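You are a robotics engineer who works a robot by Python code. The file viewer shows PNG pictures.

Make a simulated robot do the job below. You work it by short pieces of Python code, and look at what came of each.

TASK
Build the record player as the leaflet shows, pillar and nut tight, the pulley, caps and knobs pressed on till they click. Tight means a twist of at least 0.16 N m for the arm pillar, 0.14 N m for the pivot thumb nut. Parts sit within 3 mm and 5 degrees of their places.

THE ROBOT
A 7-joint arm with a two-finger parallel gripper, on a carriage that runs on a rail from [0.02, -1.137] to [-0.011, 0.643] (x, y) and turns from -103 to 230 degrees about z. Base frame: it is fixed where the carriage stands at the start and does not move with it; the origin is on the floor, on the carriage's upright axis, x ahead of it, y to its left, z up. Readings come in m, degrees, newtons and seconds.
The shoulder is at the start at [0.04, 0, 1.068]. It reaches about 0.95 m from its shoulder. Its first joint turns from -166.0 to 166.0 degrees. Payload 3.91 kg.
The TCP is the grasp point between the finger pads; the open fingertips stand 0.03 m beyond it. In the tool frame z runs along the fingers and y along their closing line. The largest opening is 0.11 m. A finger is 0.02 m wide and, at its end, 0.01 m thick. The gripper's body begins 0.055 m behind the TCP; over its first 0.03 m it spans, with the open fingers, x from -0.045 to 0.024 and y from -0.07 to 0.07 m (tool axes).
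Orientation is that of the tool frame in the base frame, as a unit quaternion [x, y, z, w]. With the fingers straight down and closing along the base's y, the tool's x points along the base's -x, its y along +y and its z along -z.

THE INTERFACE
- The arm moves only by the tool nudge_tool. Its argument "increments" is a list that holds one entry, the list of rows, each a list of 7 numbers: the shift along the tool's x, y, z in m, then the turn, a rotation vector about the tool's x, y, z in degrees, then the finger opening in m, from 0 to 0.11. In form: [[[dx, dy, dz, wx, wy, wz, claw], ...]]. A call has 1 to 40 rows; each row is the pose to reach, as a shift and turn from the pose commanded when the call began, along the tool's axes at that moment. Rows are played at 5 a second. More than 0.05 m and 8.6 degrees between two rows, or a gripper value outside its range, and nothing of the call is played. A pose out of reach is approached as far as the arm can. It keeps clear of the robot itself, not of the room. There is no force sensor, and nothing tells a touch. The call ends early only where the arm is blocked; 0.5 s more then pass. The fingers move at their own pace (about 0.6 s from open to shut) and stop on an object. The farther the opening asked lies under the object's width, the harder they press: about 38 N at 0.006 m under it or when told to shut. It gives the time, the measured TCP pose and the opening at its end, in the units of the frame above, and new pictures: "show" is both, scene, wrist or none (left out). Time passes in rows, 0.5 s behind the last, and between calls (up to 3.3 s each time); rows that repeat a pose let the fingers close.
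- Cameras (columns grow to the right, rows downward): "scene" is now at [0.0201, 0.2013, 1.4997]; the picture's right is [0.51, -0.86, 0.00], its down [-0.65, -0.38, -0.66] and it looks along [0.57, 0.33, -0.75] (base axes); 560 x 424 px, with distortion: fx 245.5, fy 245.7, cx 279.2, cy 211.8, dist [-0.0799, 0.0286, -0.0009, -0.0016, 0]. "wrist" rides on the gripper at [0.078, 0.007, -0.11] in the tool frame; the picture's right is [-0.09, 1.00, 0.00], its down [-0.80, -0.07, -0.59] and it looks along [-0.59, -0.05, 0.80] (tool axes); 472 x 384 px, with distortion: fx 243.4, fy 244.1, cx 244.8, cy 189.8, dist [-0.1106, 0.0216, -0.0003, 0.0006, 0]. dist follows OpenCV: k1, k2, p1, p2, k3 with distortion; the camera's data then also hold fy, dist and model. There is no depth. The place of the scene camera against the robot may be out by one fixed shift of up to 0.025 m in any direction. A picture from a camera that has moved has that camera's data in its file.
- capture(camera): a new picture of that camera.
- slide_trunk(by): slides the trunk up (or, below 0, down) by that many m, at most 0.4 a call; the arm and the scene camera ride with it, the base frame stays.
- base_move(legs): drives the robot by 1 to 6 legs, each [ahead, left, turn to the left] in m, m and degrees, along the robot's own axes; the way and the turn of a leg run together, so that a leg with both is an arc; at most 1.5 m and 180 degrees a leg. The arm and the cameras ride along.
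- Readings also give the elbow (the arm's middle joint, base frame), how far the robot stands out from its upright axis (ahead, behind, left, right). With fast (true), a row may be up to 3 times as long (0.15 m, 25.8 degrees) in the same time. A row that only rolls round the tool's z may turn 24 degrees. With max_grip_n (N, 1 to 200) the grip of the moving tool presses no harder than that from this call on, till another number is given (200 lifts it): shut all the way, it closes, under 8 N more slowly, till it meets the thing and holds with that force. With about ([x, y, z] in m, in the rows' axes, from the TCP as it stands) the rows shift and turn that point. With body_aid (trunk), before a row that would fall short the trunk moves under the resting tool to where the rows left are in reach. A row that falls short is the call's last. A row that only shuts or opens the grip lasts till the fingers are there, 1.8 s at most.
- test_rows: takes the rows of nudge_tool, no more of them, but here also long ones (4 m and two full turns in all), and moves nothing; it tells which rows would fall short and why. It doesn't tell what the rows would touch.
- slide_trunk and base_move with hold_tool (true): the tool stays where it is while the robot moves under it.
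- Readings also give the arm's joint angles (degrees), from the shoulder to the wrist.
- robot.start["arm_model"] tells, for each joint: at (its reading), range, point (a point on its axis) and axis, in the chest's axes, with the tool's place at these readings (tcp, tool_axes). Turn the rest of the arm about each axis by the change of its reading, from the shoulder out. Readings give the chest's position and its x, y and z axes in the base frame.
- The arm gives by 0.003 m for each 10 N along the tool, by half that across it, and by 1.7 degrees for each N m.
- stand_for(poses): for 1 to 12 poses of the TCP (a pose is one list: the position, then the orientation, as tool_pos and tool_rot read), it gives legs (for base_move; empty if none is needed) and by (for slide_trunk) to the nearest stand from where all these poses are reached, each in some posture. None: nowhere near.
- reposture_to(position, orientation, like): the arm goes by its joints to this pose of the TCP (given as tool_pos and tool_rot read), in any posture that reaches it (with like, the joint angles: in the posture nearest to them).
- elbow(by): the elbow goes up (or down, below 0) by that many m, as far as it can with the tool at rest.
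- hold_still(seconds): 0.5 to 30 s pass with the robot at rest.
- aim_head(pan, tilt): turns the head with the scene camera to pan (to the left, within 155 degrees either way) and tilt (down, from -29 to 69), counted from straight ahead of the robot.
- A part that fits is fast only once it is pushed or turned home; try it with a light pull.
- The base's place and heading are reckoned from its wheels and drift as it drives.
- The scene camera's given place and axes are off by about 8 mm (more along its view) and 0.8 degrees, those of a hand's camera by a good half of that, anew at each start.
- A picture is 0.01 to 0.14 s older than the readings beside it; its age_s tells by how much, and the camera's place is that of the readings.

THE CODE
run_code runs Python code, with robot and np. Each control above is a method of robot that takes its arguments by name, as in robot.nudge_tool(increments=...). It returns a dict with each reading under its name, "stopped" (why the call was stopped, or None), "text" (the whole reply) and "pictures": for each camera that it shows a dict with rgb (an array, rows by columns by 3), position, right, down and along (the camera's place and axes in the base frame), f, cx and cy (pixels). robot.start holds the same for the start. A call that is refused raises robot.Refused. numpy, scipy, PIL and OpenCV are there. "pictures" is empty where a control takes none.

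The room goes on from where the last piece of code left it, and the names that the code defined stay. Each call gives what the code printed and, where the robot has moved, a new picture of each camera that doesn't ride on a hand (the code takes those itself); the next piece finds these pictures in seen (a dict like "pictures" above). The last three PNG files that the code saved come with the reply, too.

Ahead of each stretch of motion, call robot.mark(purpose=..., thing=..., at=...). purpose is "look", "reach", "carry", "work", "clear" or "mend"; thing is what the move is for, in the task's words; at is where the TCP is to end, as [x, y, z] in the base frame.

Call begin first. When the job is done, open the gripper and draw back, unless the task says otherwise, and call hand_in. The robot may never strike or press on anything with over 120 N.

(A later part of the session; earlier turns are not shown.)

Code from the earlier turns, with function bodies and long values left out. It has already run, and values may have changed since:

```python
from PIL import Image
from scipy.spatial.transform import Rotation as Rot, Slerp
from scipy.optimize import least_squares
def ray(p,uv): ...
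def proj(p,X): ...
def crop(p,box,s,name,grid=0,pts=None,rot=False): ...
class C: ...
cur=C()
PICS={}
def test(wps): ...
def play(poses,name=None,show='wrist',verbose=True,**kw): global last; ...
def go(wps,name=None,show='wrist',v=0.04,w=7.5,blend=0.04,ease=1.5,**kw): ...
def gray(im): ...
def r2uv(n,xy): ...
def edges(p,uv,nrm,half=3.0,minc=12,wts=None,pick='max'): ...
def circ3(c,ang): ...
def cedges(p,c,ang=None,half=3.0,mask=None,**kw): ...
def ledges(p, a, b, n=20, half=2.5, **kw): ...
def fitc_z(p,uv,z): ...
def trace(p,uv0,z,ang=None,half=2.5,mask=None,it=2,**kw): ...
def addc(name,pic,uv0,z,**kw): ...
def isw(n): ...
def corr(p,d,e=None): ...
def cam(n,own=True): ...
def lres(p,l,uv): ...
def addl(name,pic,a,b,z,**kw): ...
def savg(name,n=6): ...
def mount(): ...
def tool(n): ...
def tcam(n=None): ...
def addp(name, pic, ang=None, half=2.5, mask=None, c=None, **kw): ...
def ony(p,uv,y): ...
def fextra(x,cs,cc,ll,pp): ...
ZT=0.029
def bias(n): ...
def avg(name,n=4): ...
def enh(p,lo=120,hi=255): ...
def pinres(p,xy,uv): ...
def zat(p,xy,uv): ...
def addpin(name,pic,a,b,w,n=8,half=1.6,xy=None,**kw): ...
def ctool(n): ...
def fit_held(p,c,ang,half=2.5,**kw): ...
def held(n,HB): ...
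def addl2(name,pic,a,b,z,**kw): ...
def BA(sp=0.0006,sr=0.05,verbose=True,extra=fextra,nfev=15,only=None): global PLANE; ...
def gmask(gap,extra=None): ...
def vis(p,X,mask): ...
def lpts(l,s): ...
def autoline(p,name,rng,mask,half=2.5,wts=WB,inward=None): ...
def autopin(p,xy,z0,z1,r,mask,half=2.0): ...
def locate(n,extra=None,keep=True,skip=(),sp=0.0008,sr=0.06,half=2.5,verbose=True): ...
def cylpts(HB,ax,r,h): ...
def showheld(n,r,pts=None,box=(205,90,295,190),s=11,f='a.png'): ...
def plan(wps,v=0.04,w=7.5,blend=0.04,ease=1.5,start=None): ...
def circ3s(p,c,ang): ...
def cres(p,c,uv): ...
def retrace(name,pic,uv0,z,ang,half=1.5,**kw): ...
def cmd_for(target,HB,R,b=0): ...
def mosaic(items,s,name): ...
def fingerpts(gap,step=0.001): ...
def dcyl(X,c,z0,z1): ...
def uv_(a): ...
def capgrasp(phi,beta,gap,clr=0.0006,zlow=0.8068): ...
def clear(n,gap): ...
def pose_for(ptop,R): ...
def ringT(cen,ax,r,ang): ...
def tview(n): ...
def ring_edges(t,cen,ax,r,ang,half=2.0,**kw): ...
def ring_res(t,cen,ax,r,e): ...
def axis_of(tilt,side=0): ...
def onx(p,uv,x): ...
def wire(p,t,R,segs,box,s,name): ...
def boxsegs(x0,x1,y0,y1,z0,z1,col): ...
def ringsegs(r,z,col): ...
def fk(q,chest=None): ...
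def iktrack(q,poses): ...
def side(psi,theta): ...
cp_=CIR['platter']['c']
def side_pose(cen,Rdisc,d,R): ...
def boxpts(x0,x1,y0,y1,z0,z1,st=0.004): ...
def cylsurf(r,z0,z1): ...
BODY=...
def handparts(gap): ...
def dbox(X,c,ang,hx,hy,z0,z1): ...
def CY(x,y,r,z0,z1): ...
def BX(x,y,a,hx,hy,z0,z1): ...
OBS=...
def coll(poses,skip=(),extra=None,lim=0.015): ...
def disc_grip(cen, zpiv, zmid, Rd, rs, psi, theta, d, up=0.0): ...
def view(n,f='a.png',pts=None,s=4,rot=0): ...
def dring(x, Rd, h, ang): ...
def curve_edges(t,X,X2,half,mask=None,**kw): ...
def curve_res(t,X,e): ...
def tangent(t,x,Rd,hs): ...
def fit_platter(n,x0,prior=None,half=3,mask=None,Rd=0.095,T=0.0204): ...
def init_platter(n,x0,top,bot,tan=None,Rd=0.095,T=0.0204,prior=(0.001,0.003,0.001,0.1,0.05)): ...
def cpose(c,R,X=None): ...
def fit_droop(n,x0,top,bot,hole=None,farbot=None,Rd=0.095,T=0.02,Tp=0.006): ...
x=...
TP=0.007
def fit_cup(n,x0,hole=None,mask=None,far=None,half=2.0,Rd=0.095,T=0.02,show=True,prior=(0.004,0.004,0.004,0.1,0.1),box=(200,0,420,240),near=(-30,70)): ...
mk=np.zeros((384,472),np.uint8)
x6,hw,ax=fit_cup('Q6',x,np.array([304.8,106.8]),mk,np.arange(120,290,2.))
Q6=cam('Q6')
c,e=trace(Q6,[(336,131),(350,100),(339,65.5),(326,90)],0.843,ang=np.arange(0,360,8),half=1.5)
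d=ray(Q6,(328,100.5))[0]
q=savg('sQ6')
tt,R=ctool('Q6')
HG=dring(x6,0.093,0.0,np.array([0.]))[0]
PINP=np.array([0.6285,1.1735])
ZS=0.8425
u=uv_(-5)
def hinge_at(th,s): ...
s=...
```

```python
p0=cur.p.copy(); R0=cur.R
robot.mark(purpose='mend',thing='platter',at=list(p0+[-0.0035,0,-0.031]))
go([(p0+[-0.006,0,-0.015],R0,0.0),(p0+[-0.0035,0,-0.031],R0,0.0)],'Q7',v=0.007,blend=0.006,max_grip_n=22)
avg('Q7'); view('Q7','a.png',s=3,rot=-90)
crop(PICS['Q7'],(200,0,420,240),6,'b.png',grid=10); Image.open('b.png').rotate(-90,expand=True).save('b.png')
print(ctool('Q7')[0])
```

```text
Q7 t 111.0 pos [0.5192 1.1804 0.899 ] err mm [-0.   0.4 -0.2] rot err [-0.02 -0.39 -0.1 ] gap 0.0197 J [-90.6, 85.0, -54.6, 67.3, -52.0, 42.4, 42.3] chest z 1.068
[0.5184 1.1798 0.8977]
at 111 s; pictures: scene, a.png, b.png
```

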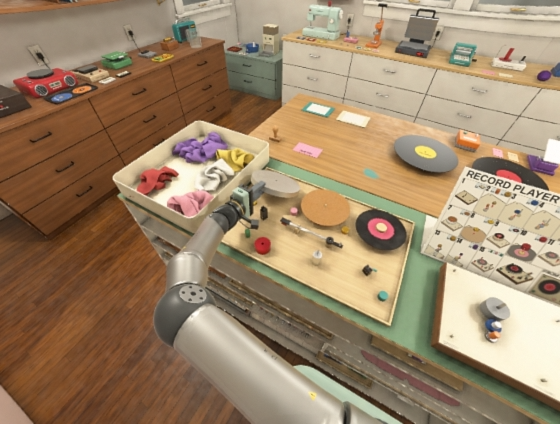

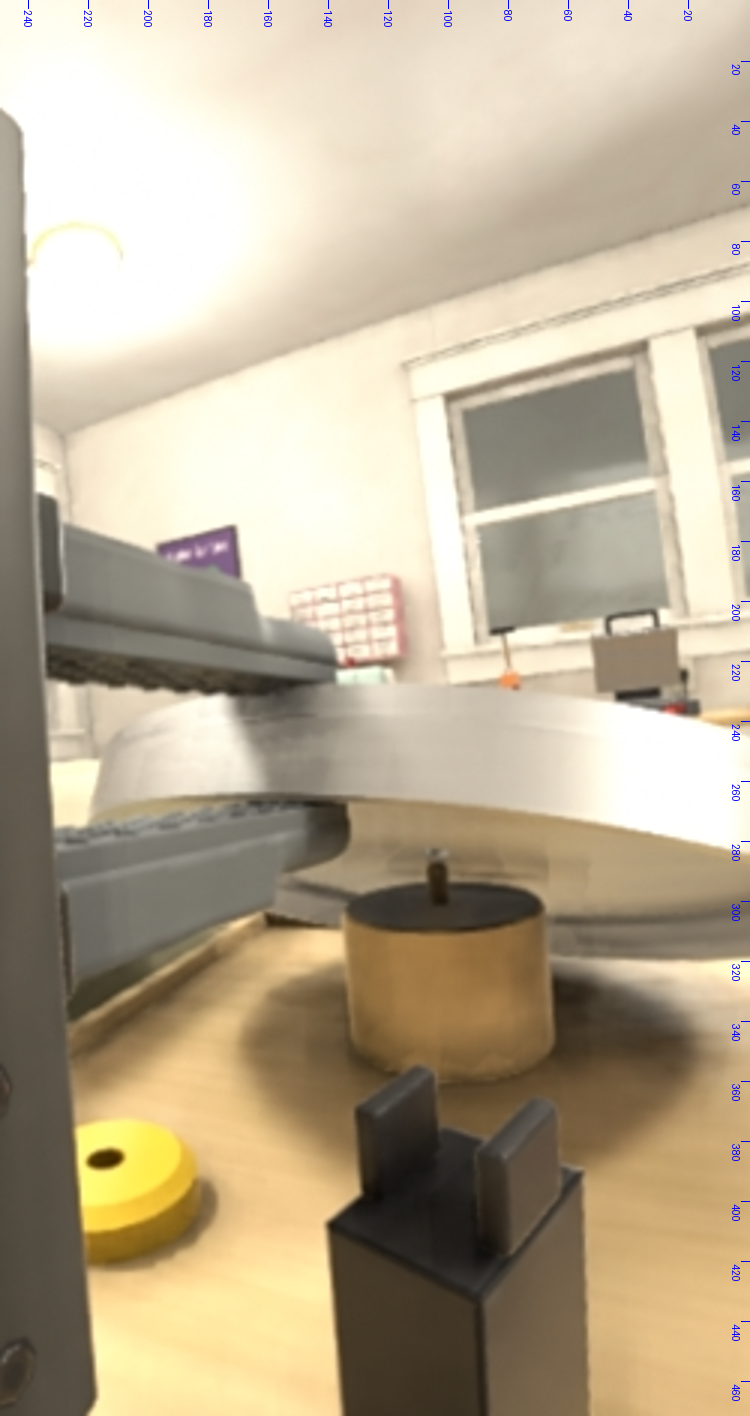

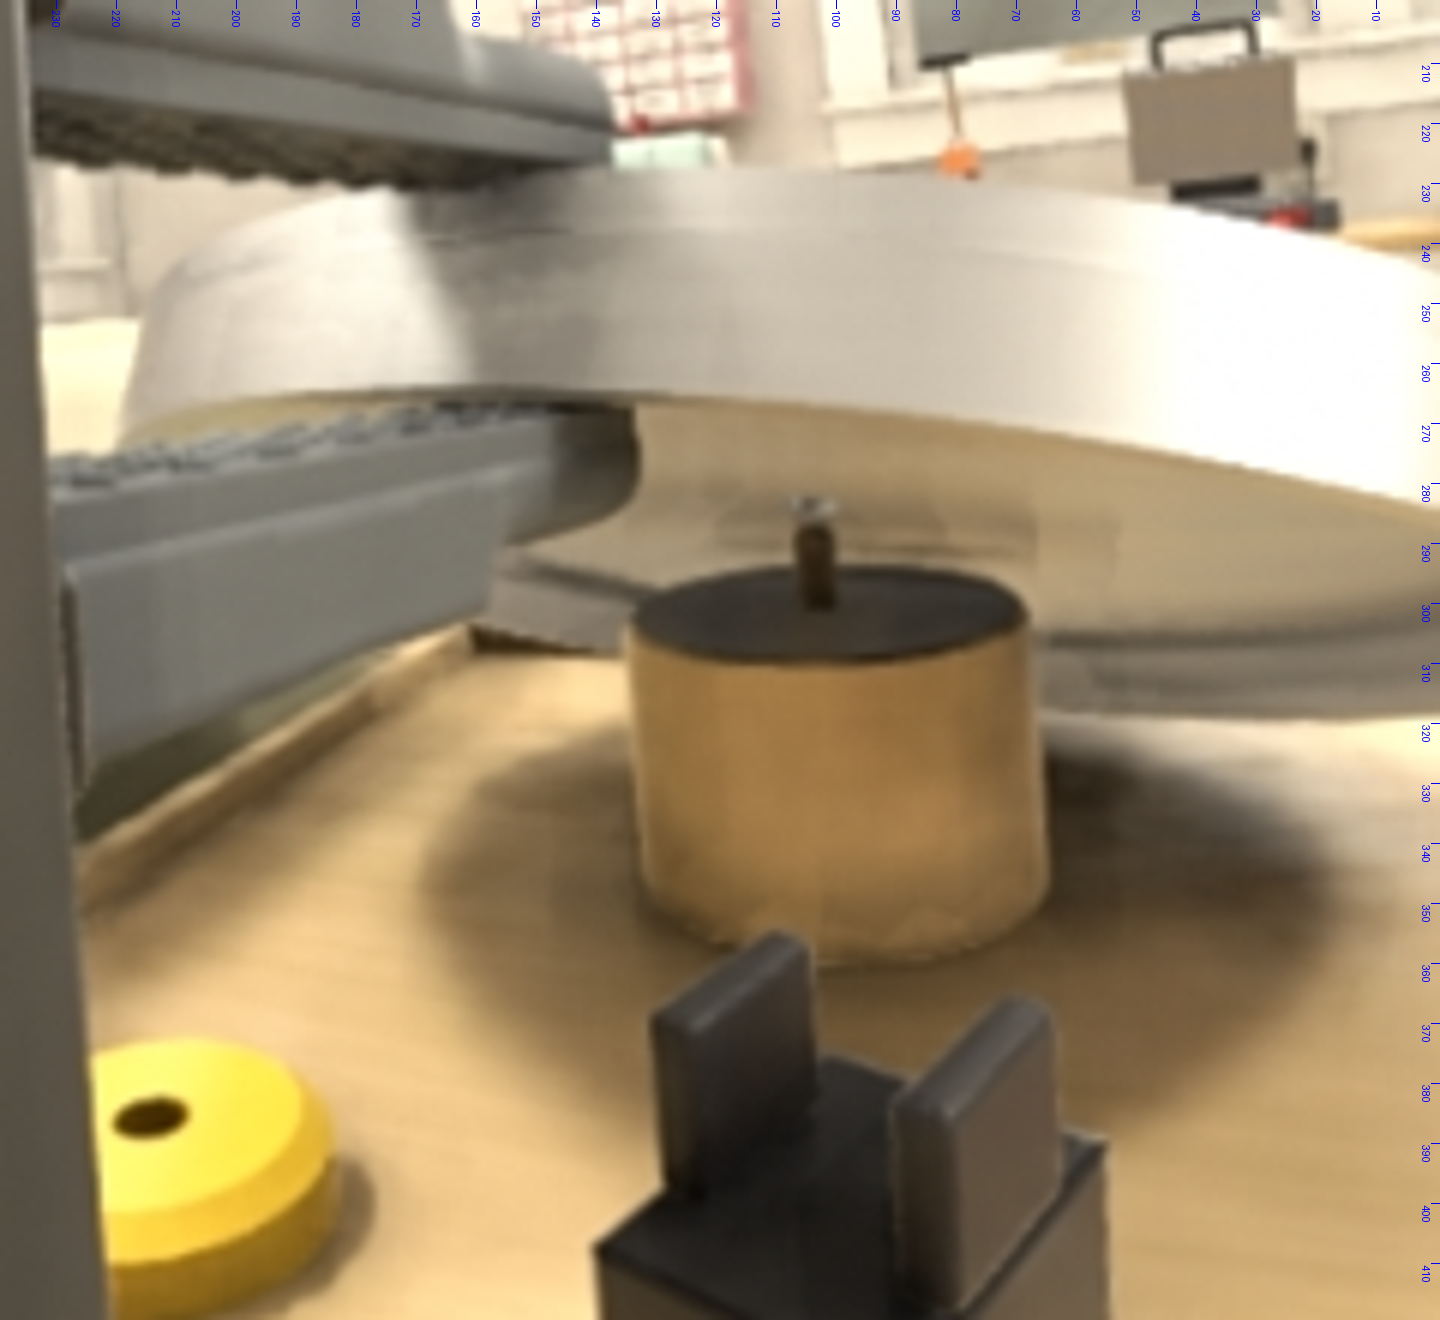

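```python
x0=x6.copy(); x0[3]=np.radians(-21.5); 
Qd=Rot.from_rotvec([x0[3],0,x0[4]]); x0[:3]=HG+[0,0,0.002]+Qd.apply([0,0,0.093])
t=tview('Q7'); print(proj(t,dring(x0,0,-0.01+TP,np.array([0.]))))
m=gmask(0.02,None)
x7,h7,ax7=fit_cup('Q7',x0,hole=np.array([284.3,103.6]),mask=None,half=4.0,near=(15,70))
```

```text
[283.9166 104.0424]
Q7 in tool [  1.5011  33.6768 103.8114] [-21.6612   2.7225] sd [0.23 0.37 0.59] 19 21 0 cost 5.7 | hole [0.6206 1.1692 0.8604] axis [ 0.4202 -0.0815  0.9038] tilt 25.3 lowest 0.8079
at 111 s; pictures: a.png
```

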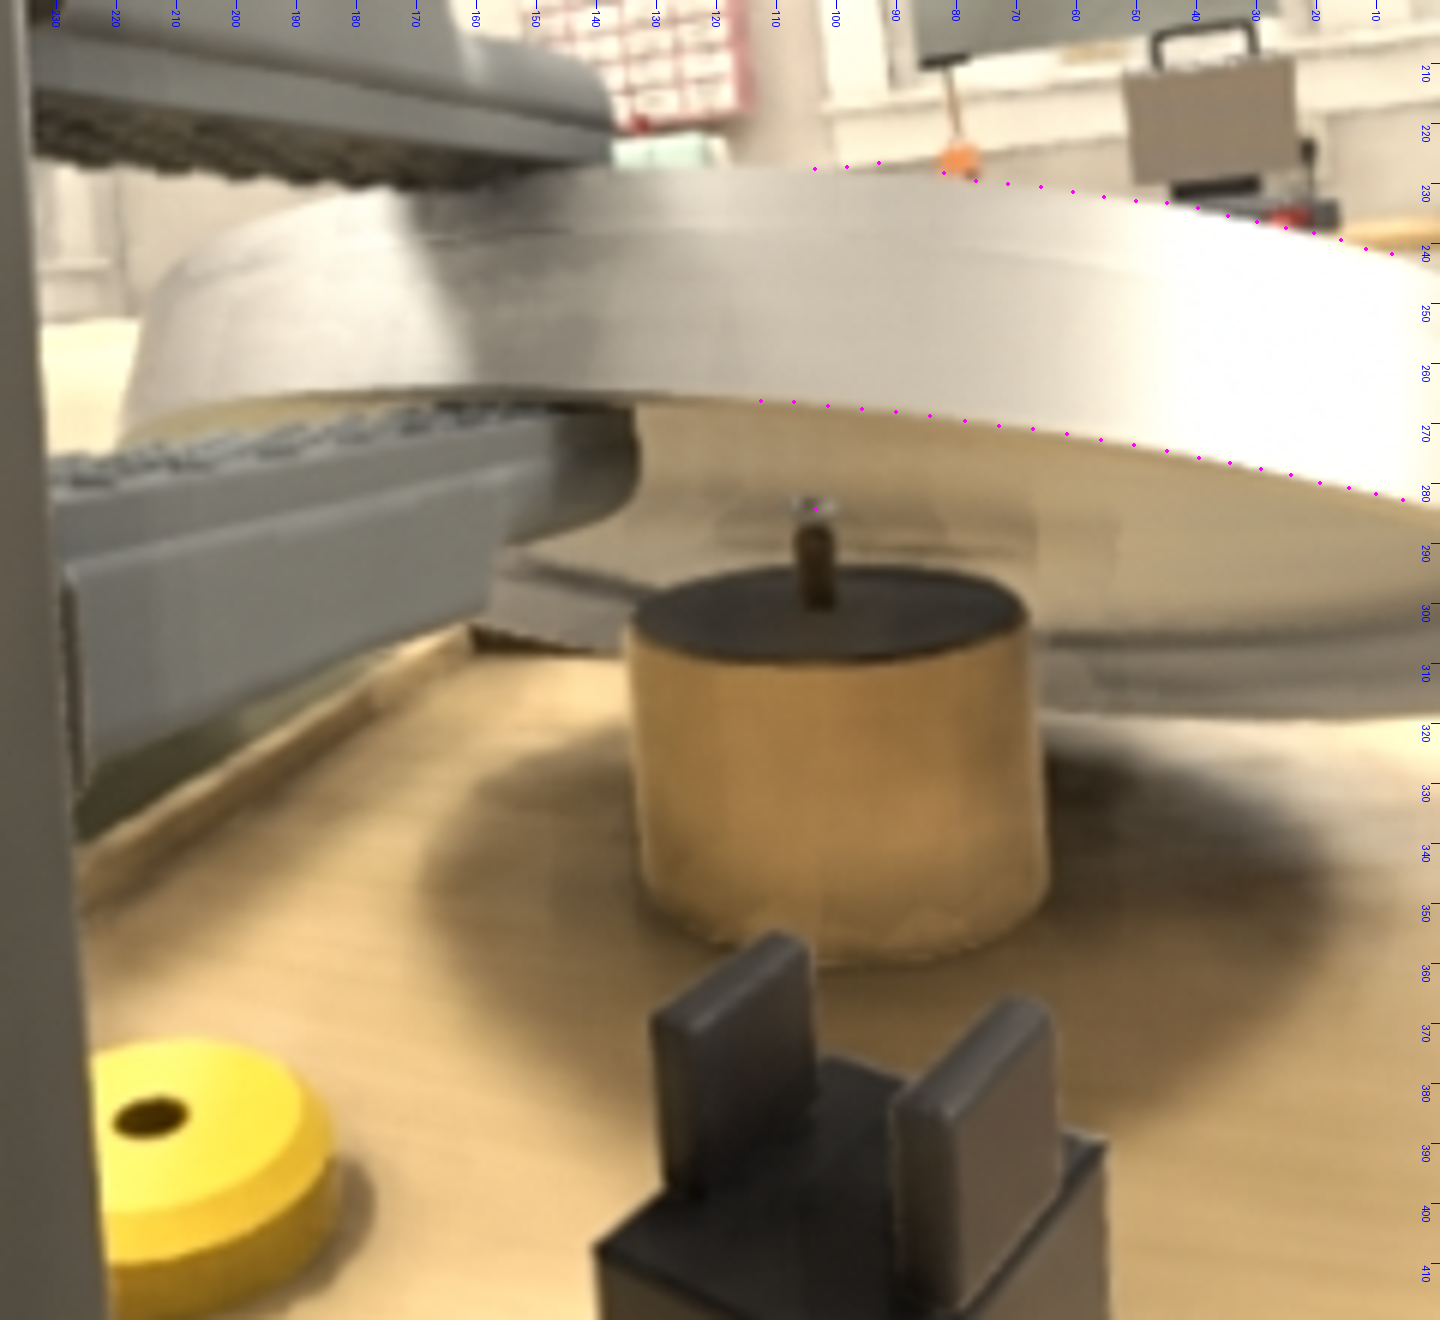

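```python
def fit_stand(n,c0,r=0.0275,top=np.arange(0,360,5.),bot=np.arange(125,290,5.),free_r=False,show=True,box=(200,0,420,240)):
    p=cam(n); x=np.array(c0,float)
    for it in range(3):
        hf=3.5 if it==0 else 1.5
        et=cedges(p,[x[0],x[1],x[2],r],top,hf,minc=12); eb=cedges(p,[x[0],x[1],x[3],r],bot,hf,minc=5) if bot is not None else np.zeros((0,2))
        def f(x):
            o=[curve_res(p,circ3([x[0],x[1],x[2],r],np.arange(0,361,0.5)),et)/0.3,[(x[3]-c0[3])/0.005]]
            if len(eb): o.append(curve_res(p,circ3([x[0],x[1],x[3],r],np.arange(0,361,0.5)),eb)/0.6)
            return np.concatenate(o)
        s=least_squares(f,x,x_scale=1e-3,loss='cauchy'); x=s.x
    print(n,'stand',x,'sd',np.round(np.sqrt(np.diag(np.linalg.inv(s.jac.T@s.jac)))*1e3,2),len(et),len(eb),round(s.cost,1))
    if show: crop(p,box,6,'a.png',grid=10,pts=np.vstack([et,eb,proj(p,[x[0],x[1],x[2]]),proj(p,[x[0],x[1],x[2]+0.0125])])); Image.open('a.png').rotate(-90,expand=True).save('a.png')
    return x
s6=fit_stand('Q6',[0.6285,1.1735,0.8425,0.8054],show=False)
s7=fit_stand('Q7',[0.6275,1.1725,0.8425,0.8054])
print([k for k in PICS if k.startswith('Q')])
print('cam',cam('Q7')['position'], 'edge clearance',[(((circ3([s7[0],s7[1],s7[2],0.0275],np.arange(-40,30,2.))-h7)@ax7).max())])
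```

```text
Q6 stand [0.6266 1.173  0.8428 0.8046] sd [0.56 0.13 0.25 0.44] 69 33 28.3
Q7 stand [0.6255 1.1705 0.8449 0.8069] sd [0.98 0.2  0.29 0.56] 69 26 33.9
['Q1', 'Q2', 'Q3', 'Q4', 'Q5', 'Q6', 'Q7']
cam [0.417  1.1235 0.9001] edge clearance [np.float64(-0.0003077183480926653)]
at 111 s; pictures: a.png
```

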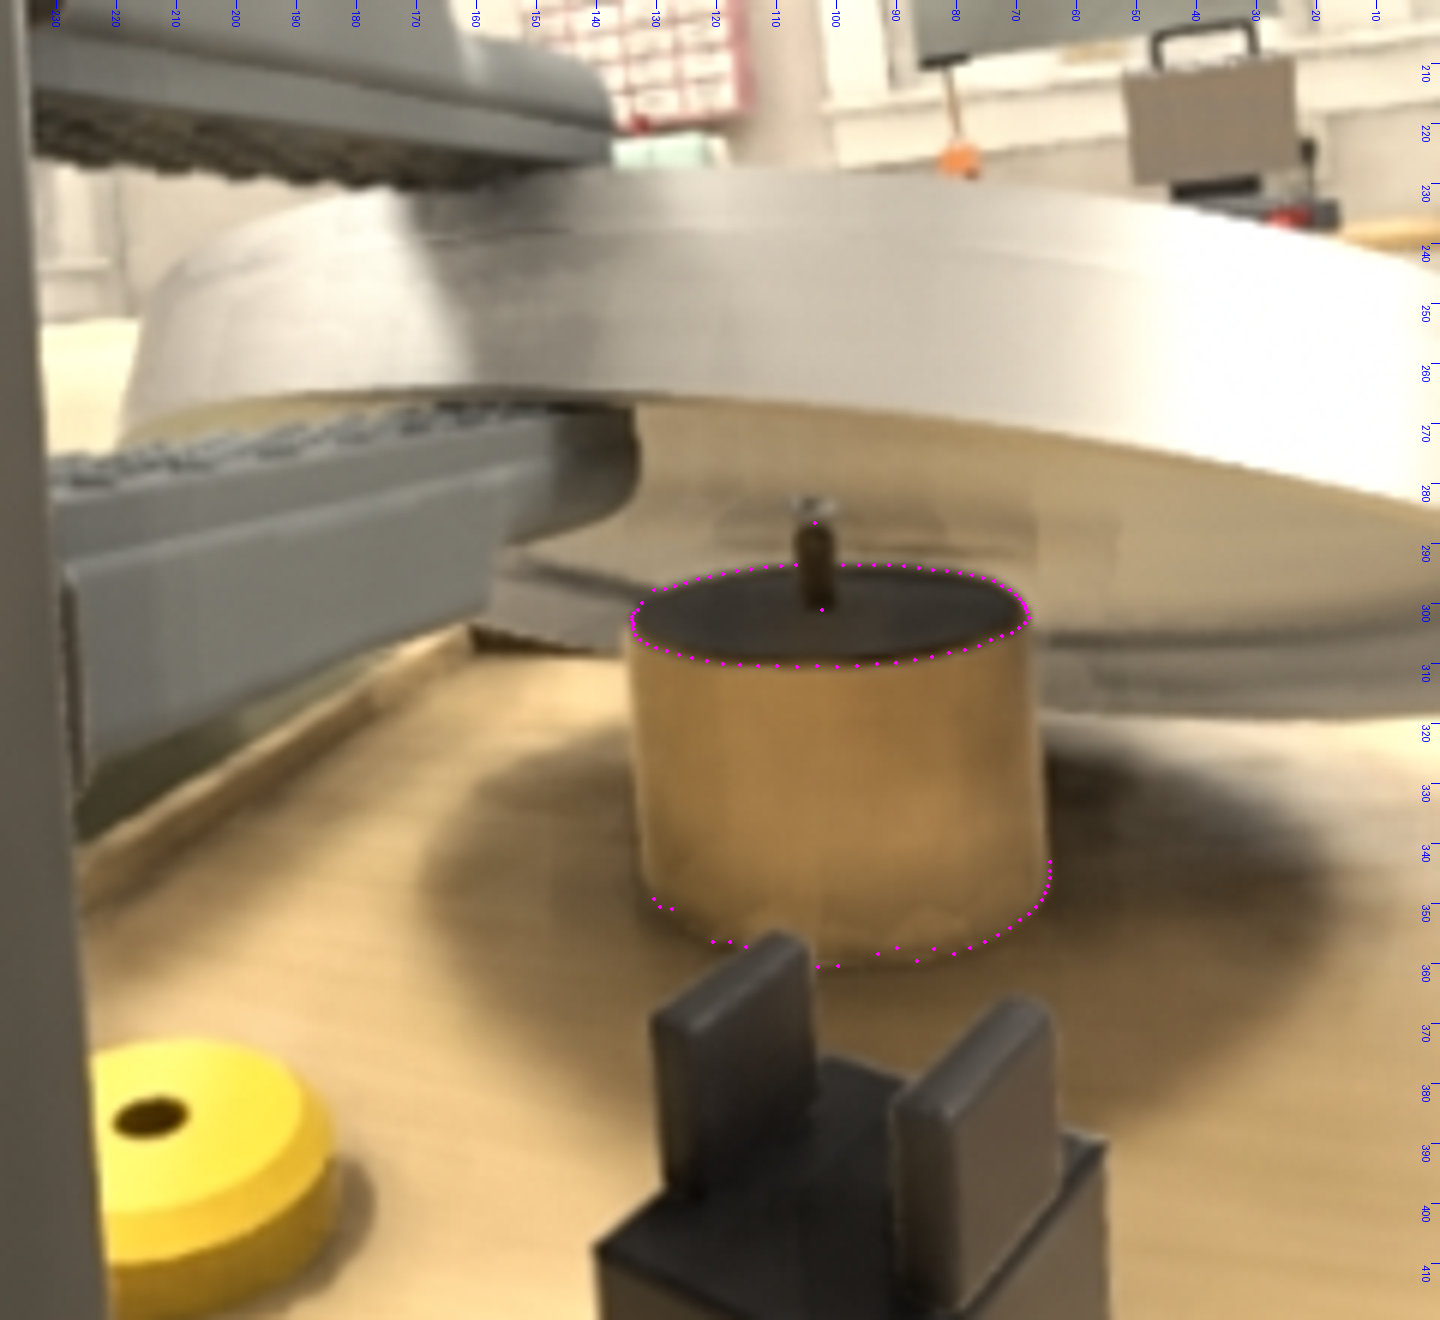

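```python
p0=cur.p.copy()
robot.mark(purpose='mend',thing='platter',at=list(p0+[0.0047,0.002,-0.0125]))
go([(p0+[0.0062,0.0018,-0.0042],R0,0.0),(p0+[0.0045,0.002,-0.0125],R0,0.0)],'Q8',v=0.004,blend=0.002)
avg('Q8')
x0=x7.copy(); x0[3]=np.radians(-16.8); HL=dring(x7,0.091,0.01,np.array([0.]))[0]
x0[:3]=0; x0[:3]=HL-dring(x0,0.091,0.01,np.array([0.]))[0]
x8,h8,ax8=fit_cup('Q8',x0,hole=None,mask=None,half=4.0,near=(15,70),show=False)
s8=fit_stand('Q8',[0.6265,1.1715,0.8439,0.8064])
crop(PICS['Q8'],(255,60,305,150),14,'b.png',grid=10); Image.open('b.png').rotate(-90,expand=True).save('b.png')
```

```text
Q8 t 112.3 pos [0.5241 1.1829 0.8896] err mm [0.4 0.9 2.9] rot err [-0.13 -0.27 -0.1 ] gap 0.02 J [-89.4, 86.4, -54.1, 65.0, -51.7, 43.1, 42.1] chest z 1.0679
Q8 in tool [  1.8132  26.9973 105.4039] [-17.3718   2.5013] sd [2.36 2.99 2.18] 17 19 0 cost 5.8 | hole [0.6278 1.1719 0.855 ] axis [ 0.3525 -0.0715  0.9331] tilt 21.1 lowest 0.8087
Q8 stand [0.6231 1.1708 0.8449 0.8068] sd [1.01 0.23 0.24 0.51] 70 21 32.1
at 112 s; pictures: scene, a.png, b.png
```

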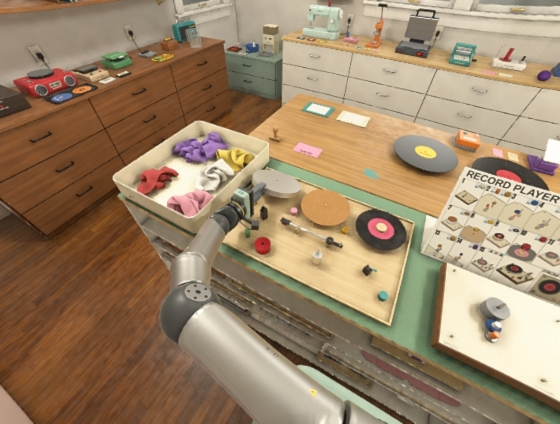

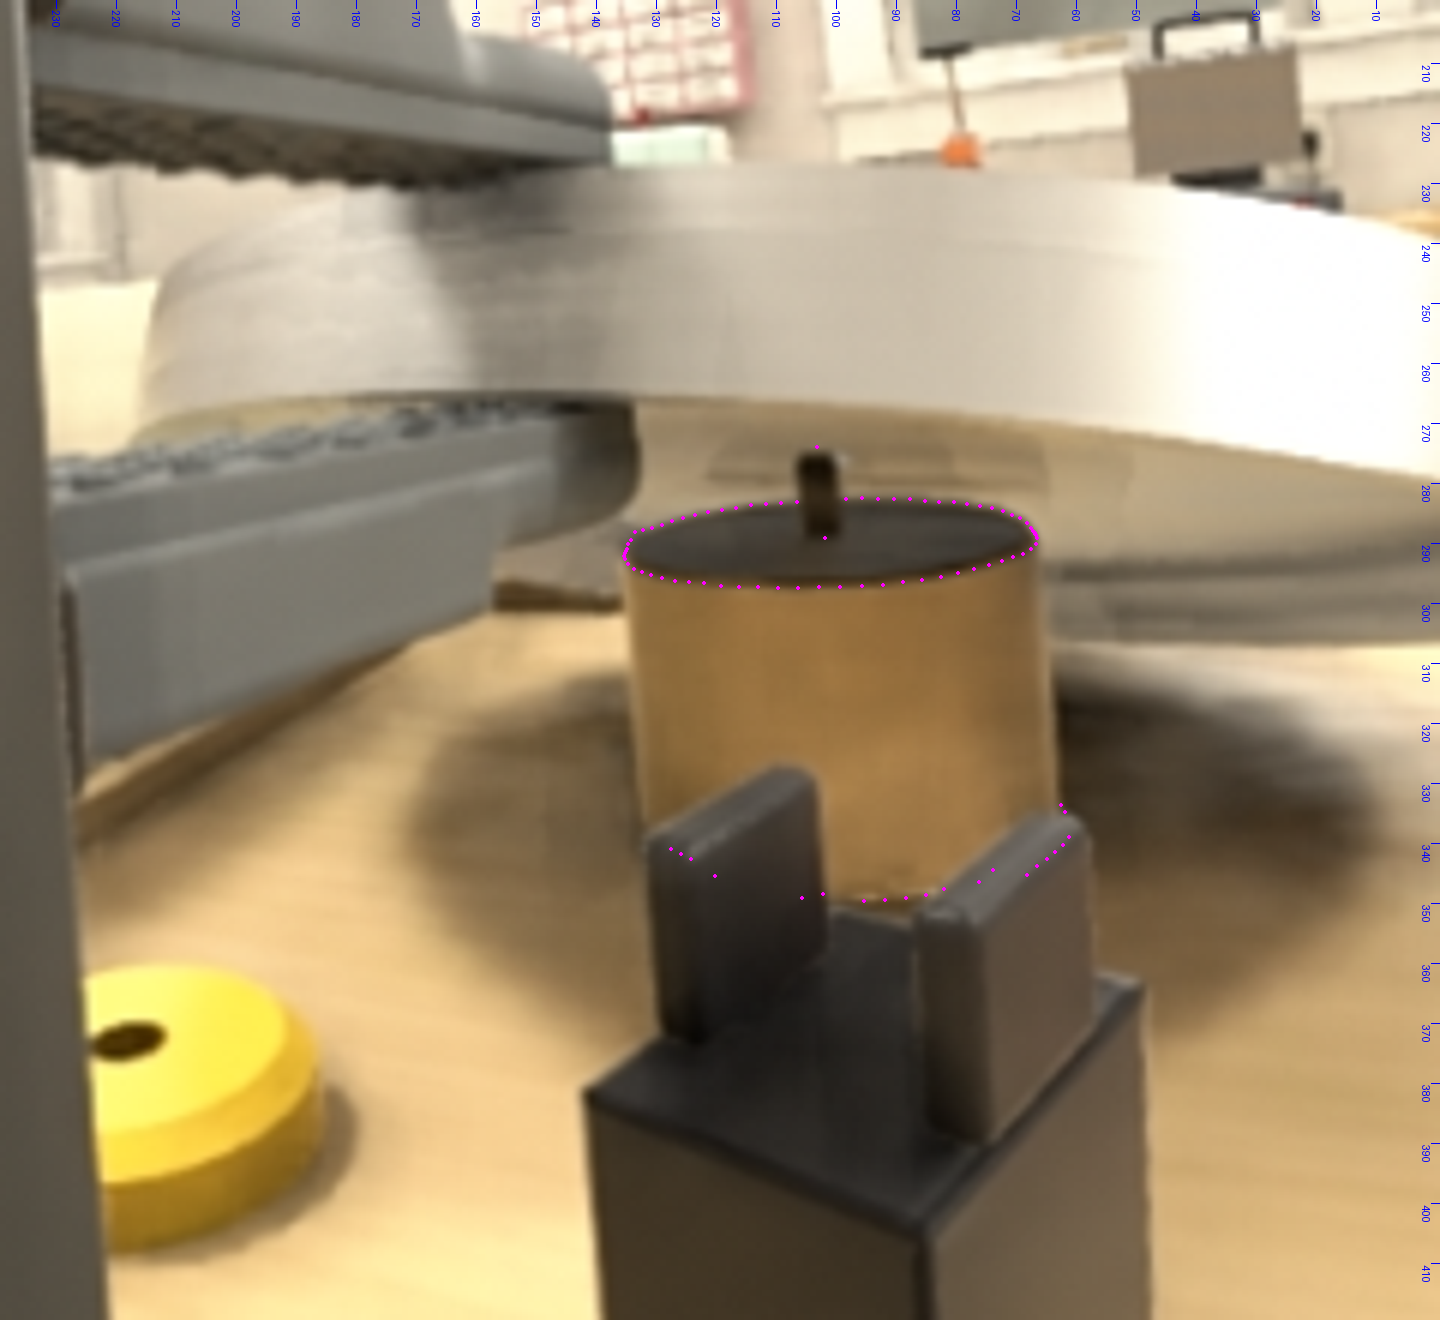

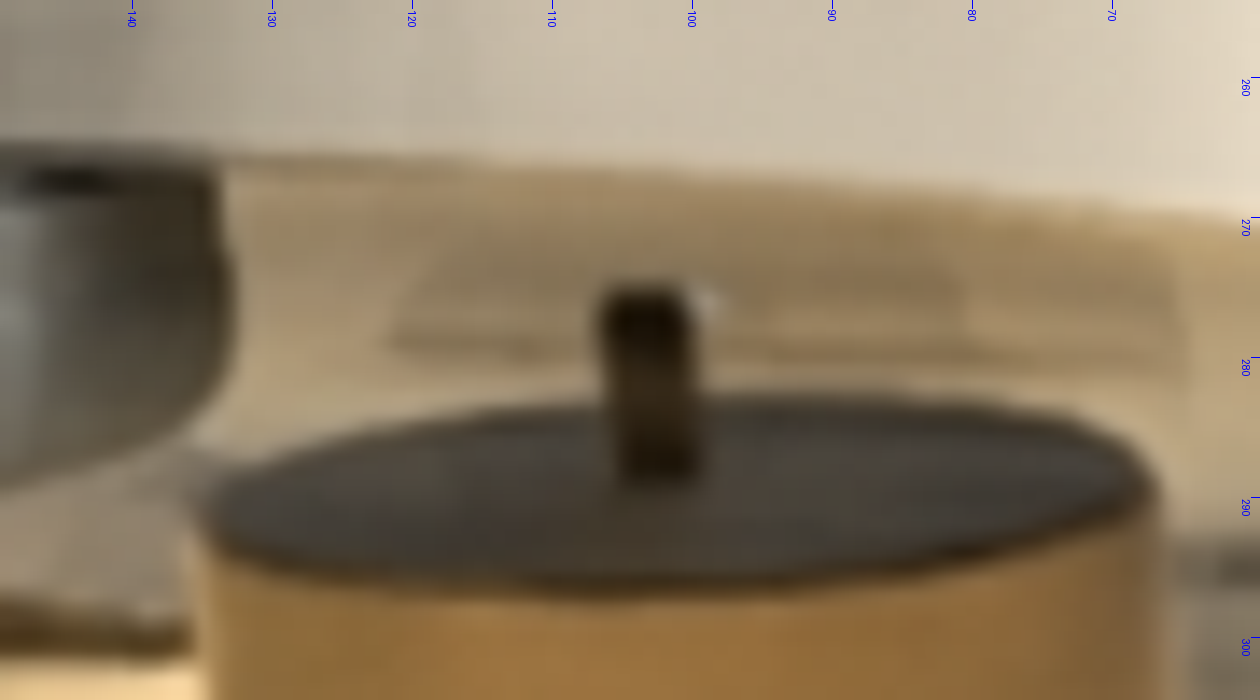

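```python
tt,R=ctool('Q8'); print('tool',tt,'cmd',cur.p, np.degrees((R*cur.R.inv()).as_rotvec()))
HL=dring(x8,0.091,0.01,np.array([0.]))[0]; print('lower contact tool',HL*1e3,'world',tt+R.apply(HL))
zs=0.8445
zc=(tt+R.apply([0,0,HL[2]]))[2]; print('centre line at rim',zc,'wanted',zs+0.0325)
dz=zs+0.0325-zc
pA=cur.p+[-0.0014,0,dz+0.001]; print(pA)
adv=0.060-(ZT-(HL[2]-0.004)); print('advance',adv)
pB=pA+R0.apply([0,0,adv]); print(pB, 'tip radius', np.linalg.norm((pB+R0.apply([0,0,ZT]))[:2]-[0.627,1.171]))
off=np.array([0,0,0.001])
print(coll([(pA+off,R0,0.10),(pB+off,R0,0.10),(pB+off,R0,0.02)],skip=('platter',),lim=0.02))
test([(pA,R0,0.1),(pB,R0,0.1)])
print({k:(v.min(0),v.max(0)) for k,v in BODY.items()})
```

```text
tool [0.5238 1.183  0.8858] cmd [0.5237 1.182  0.8867] [-0.1747 -0.4078  0.0276]
lower contact tool [ 1.981   9.3706 15.5692] world [0.5385 1.1797 0.8754]
centre line at rim 0.8847852215284374 wanted 0.877
[0.5223 1.182  0.8799]
advance 0.04256920617783577
[0.5646 1.1783 0.8769] tip radius 0.03391300740054825
{'cam-rest': 0.8, 'fing-floor': 6.8, 'body-rest': 9.3, 'fing-adapter': 9.9, 'body-adapter': 11.0, 'flange-rest': 11.1, 'fing-table': 11.2, 'wrist-basket': 16.5, 'wrist-green': 17.0, 'body-floor': 19.5}
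every row is in reach
{'body': (array([-0.028, -0.057, -0.093]), array([ 0.026,  0.057, -0.055])), 'lump': (array([-0.046, -0.04 , -0.1  ]), array([-0.02,  0.04, -0.06])), 'flange': (array([-0.0449, -0.045 , -0.17  ]), array([ 0.045,  0.045, -0.093])), 'wrist': (array([-0.0599, -0.06  , -0.265 ]), array([ 0.0598,  0.0598, -0.1453])), 'cam': (array([ 0.045, -0.015, -0.14 ]), array([ 0.105,  0.028, -0.085]))}
at 112 s; pictures: scene
```

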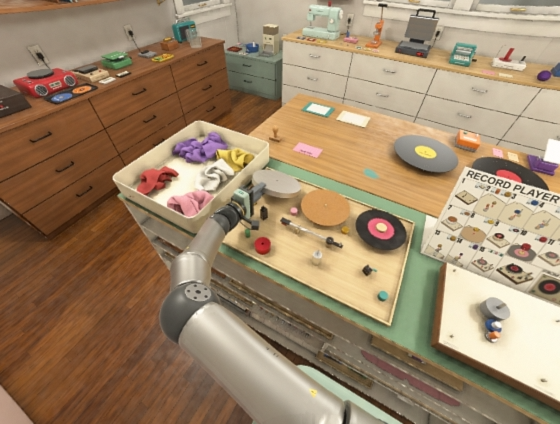

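```python
robot.mark(purpose='mend',thing='platter',at=list(pA))
ps=plan([(pA,R0,0.0)],v=0.005)
ps+=[(pA,R0,g) for g in (0.035,0.055,0.075,0.10)]
play(ps,'Q9',max_grip_n=200)
avg('Q9'); view('Q9','a.png',s=3,rot=-90); print(ctool('Q9')[0])
```

```text
Q9 t 114.2 pos [0.5217 1.1827 0.88  ] err mm [-0.6  0.7  0.1] rot err [-0.11  0.08  0.02] gap 0.1007 J [-89.4, 87.0, -53.8, 64.9, -51.6, 43.1, 42.5] chest z 1.068
[0.5227 1.182  0.8783]
at 114 s; pictures: scene, a.png
```

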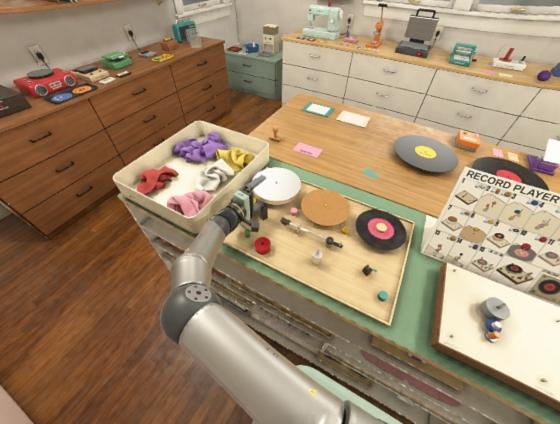

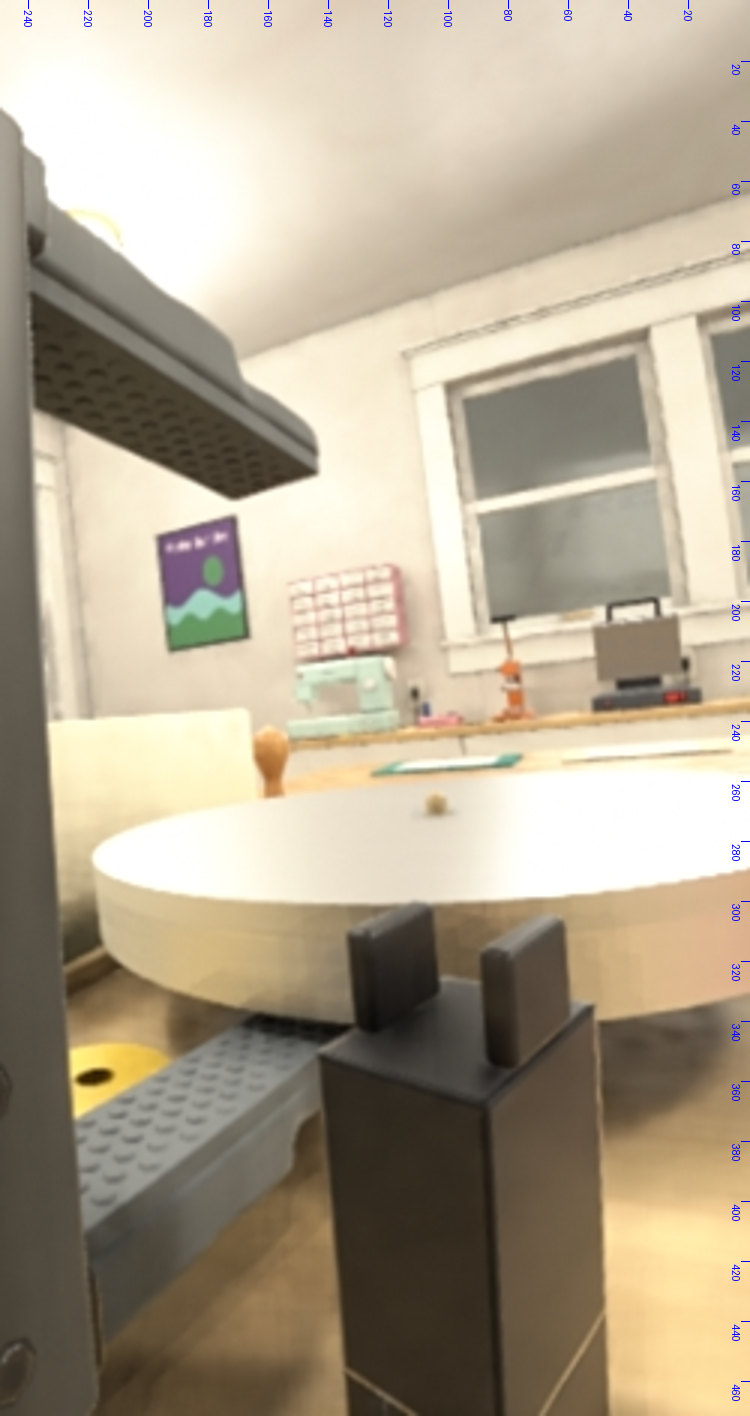

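```python
n='Q9'; t=tview(n); tt,R=ctool(n)
c0=R.inv().apply(np.array([0.627,1.171,0.8415])-tt); x=np.r_[c0,np.radians(4),0]; x0=x.copy()
At=np.r_[np.arange(-150,-20,3.),np.arange(-20,8,1.5),np.arange(52,66,1.5),np.arange(170,215,3.)]; Ab=np.r_[np.arange(-50,-15,2.),np.arange(50,66,1.5)]
full=np.arange(-180,220,0.5)
for it in range(3):
    hf=4 if it==0 else 1.5
    et=curve_edges(t,dring(x,0.095,-0.01,At),dring(x,0.095,-0.01,At+.2),hf,None,minc=8); eb=curve_edges(t,dring(x,0.095,0.01,Ab),dring(x,0.095,0.01,Ab+.2),hf,None,minc=8)
    f=lambda x:np.r_[curve_res(t,dring(x,0.095,-0.01,full),et)/0.4,curve_res(t,dring(x,0.095,0.01,np.arange(-70,100,0.5)),eb)/0.4,(x-x0)/[.004,.004,.004,.02,.02]]
    s=least_squares(f,x,x_scale=[1e-3]*3+[1e-2]*2,loss='cauchy'); x=s.x
print(x[:3]*1e3,np.degrees(x[3:]),s.cost,len(et),len(eb),'world',tt+R.apply(x[:3]))
print('skirt bottom near, tool',dring(x,0.095,0.01,np.array([0.]))*1e3,dring(x,0.091,0.01,np.array([0.]))*1e3)
crop(t,(220,0,400,240),6,'a.png',grid=10,pts=np.vstack([et,eb,proj(t,dring(x,0,-0.01,np.array([0.])))])); Image.open('a.png').rotate(-90,expand=True).save('a.png'); x9=x
```

```text
[  0.4567  29.831  108.5642] [4.193  0.2095] 12.572895155338818 69 18 world [0.6285 1.1723 0.8411]
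skirt bottom near, tool [[ 0.4074 46.7502 14.5496]] [[ 0.408  46.4577 18.5389]]
at 114 s; pictures: a.png
```

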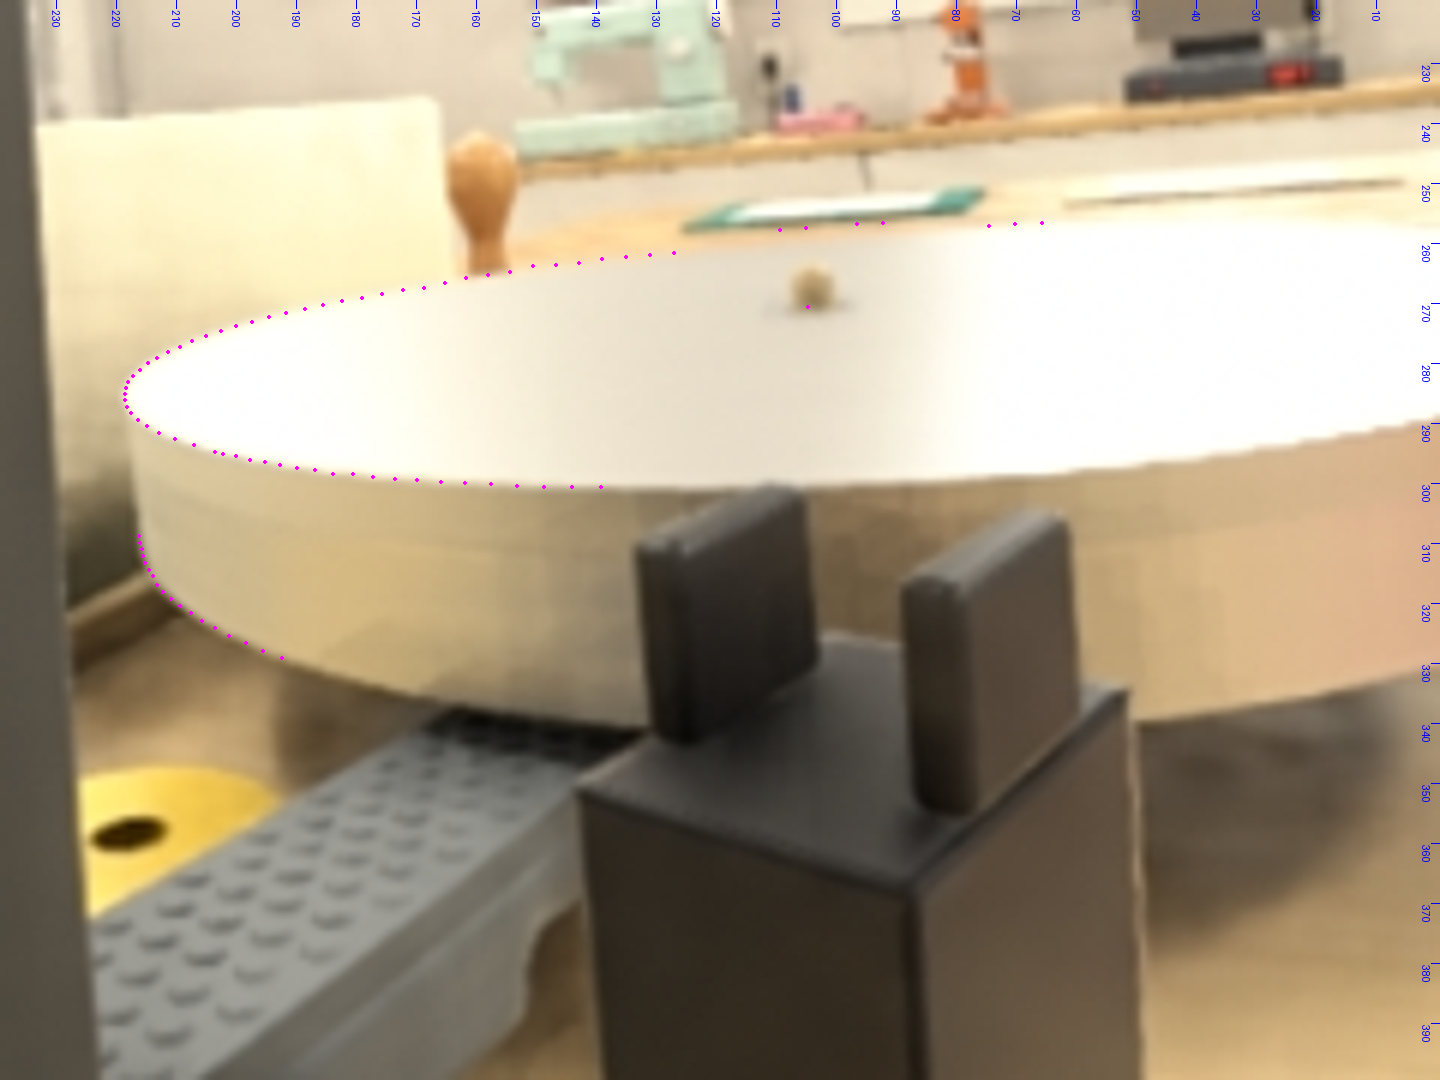

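```python
pB=cur.p+R0.apply([0.0004,0.0,0.046])
robot.mark(purpose='reach',thing='platter',at=list(pB))
ps=plan([(pB,R0,0.10)],v=0.014)
ps+=[(pB,R0,0.10)]+[(pB,R0,g) for g in (0.082,0.062,0.042,0.026,0.0)]
play(ps,'R1')
avg('R1'); view('R1','a.png',s=3,rot=-90); print(ctool('R1')[0])
```

```text
R1 t 117.0 pos [0.5677 1.18   0.8741] err mm [-0.3  2.4 -2.6] rot err [-0.12 -0.27  0.13] gap 0.0201 J [-83.0, 89.1, -54.0, 57.7, -51.9, 42.6, 40.6] chest z 1.0679
[0.5683 1.1784 0.8749]
at 117 s; pictures: scene, a.png
```

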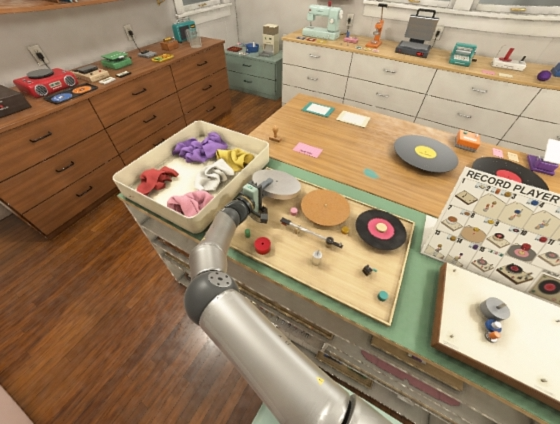

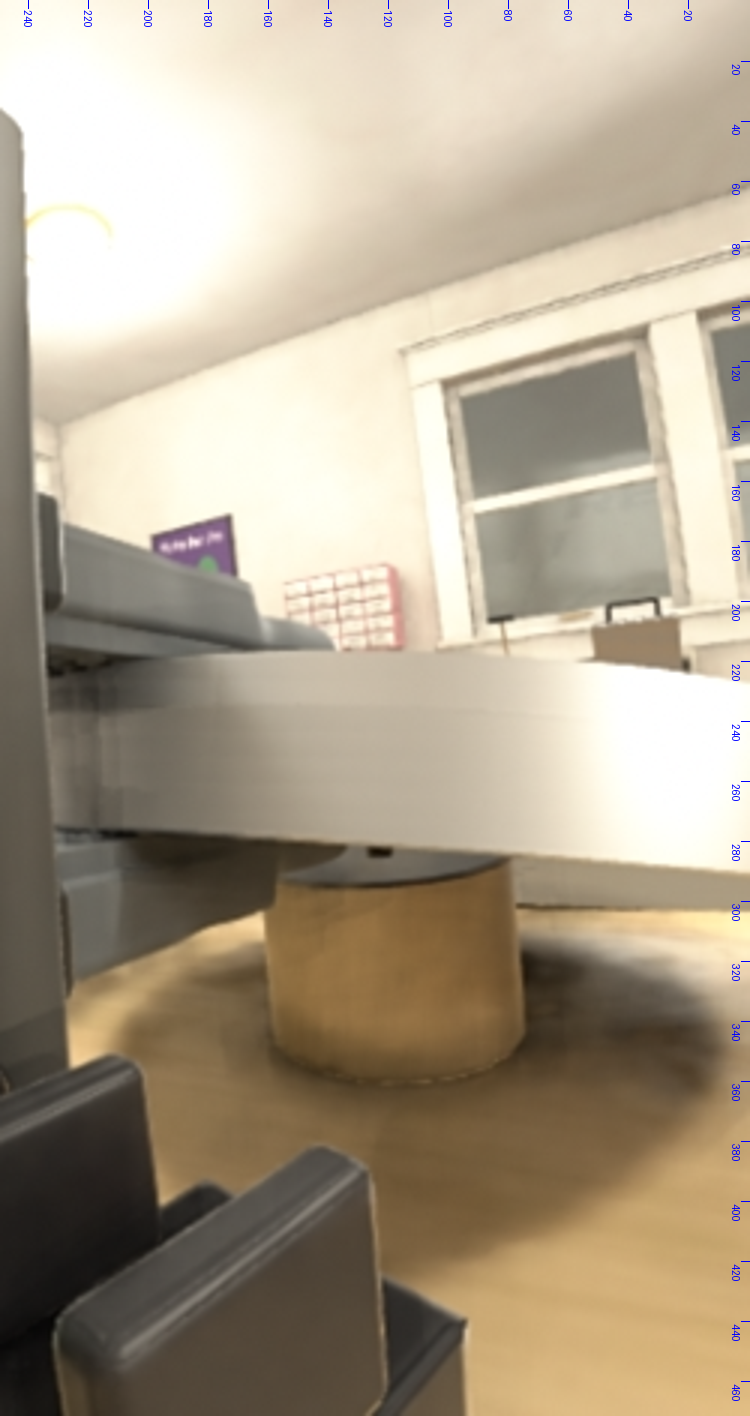

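```python
x0=np.r_[0,0,0,np.radians(-12.5),0]; x0[:3]=np.array([0,0.0098,-0.0275])-dring(x0,0.091,0.01,np.array([0.]))[0]; print(x0)
xr1,hr1,axr1=fit_cup('R1',x0,hole=None,mask=None,half=5.0,near=(5,70),far=np.arange(125,160,1.),box=(200,0,330,240))
Image.open('a.png').save('b.png')
sr1=fit_stand('R1',[0.627,1.1715,0.8439,0.8064],top=np.arange(130,290,4.),box=(260,40,380,200))
```

```text
[ 0.      0.0197  0.0635 -0.2182  0.    ]
R1 in tool [ 2.1386 20.99   60.1861] [-13.0934   1.9502] sd [0.64 0.1  0.39] 24 27 16 cost 14.3 | hole [0.6275 1.171  0.8529] axis [ 0.2851 -0.0573  0.9568] tilt 16.9 lowest 0.8129
R1 stand [0.6268 1.1706 0.8448 0.8065] sd [1.54 0.38 0.38 0.85] 31 26 15.7
at 117 s; pictures: b.png, a.png
```

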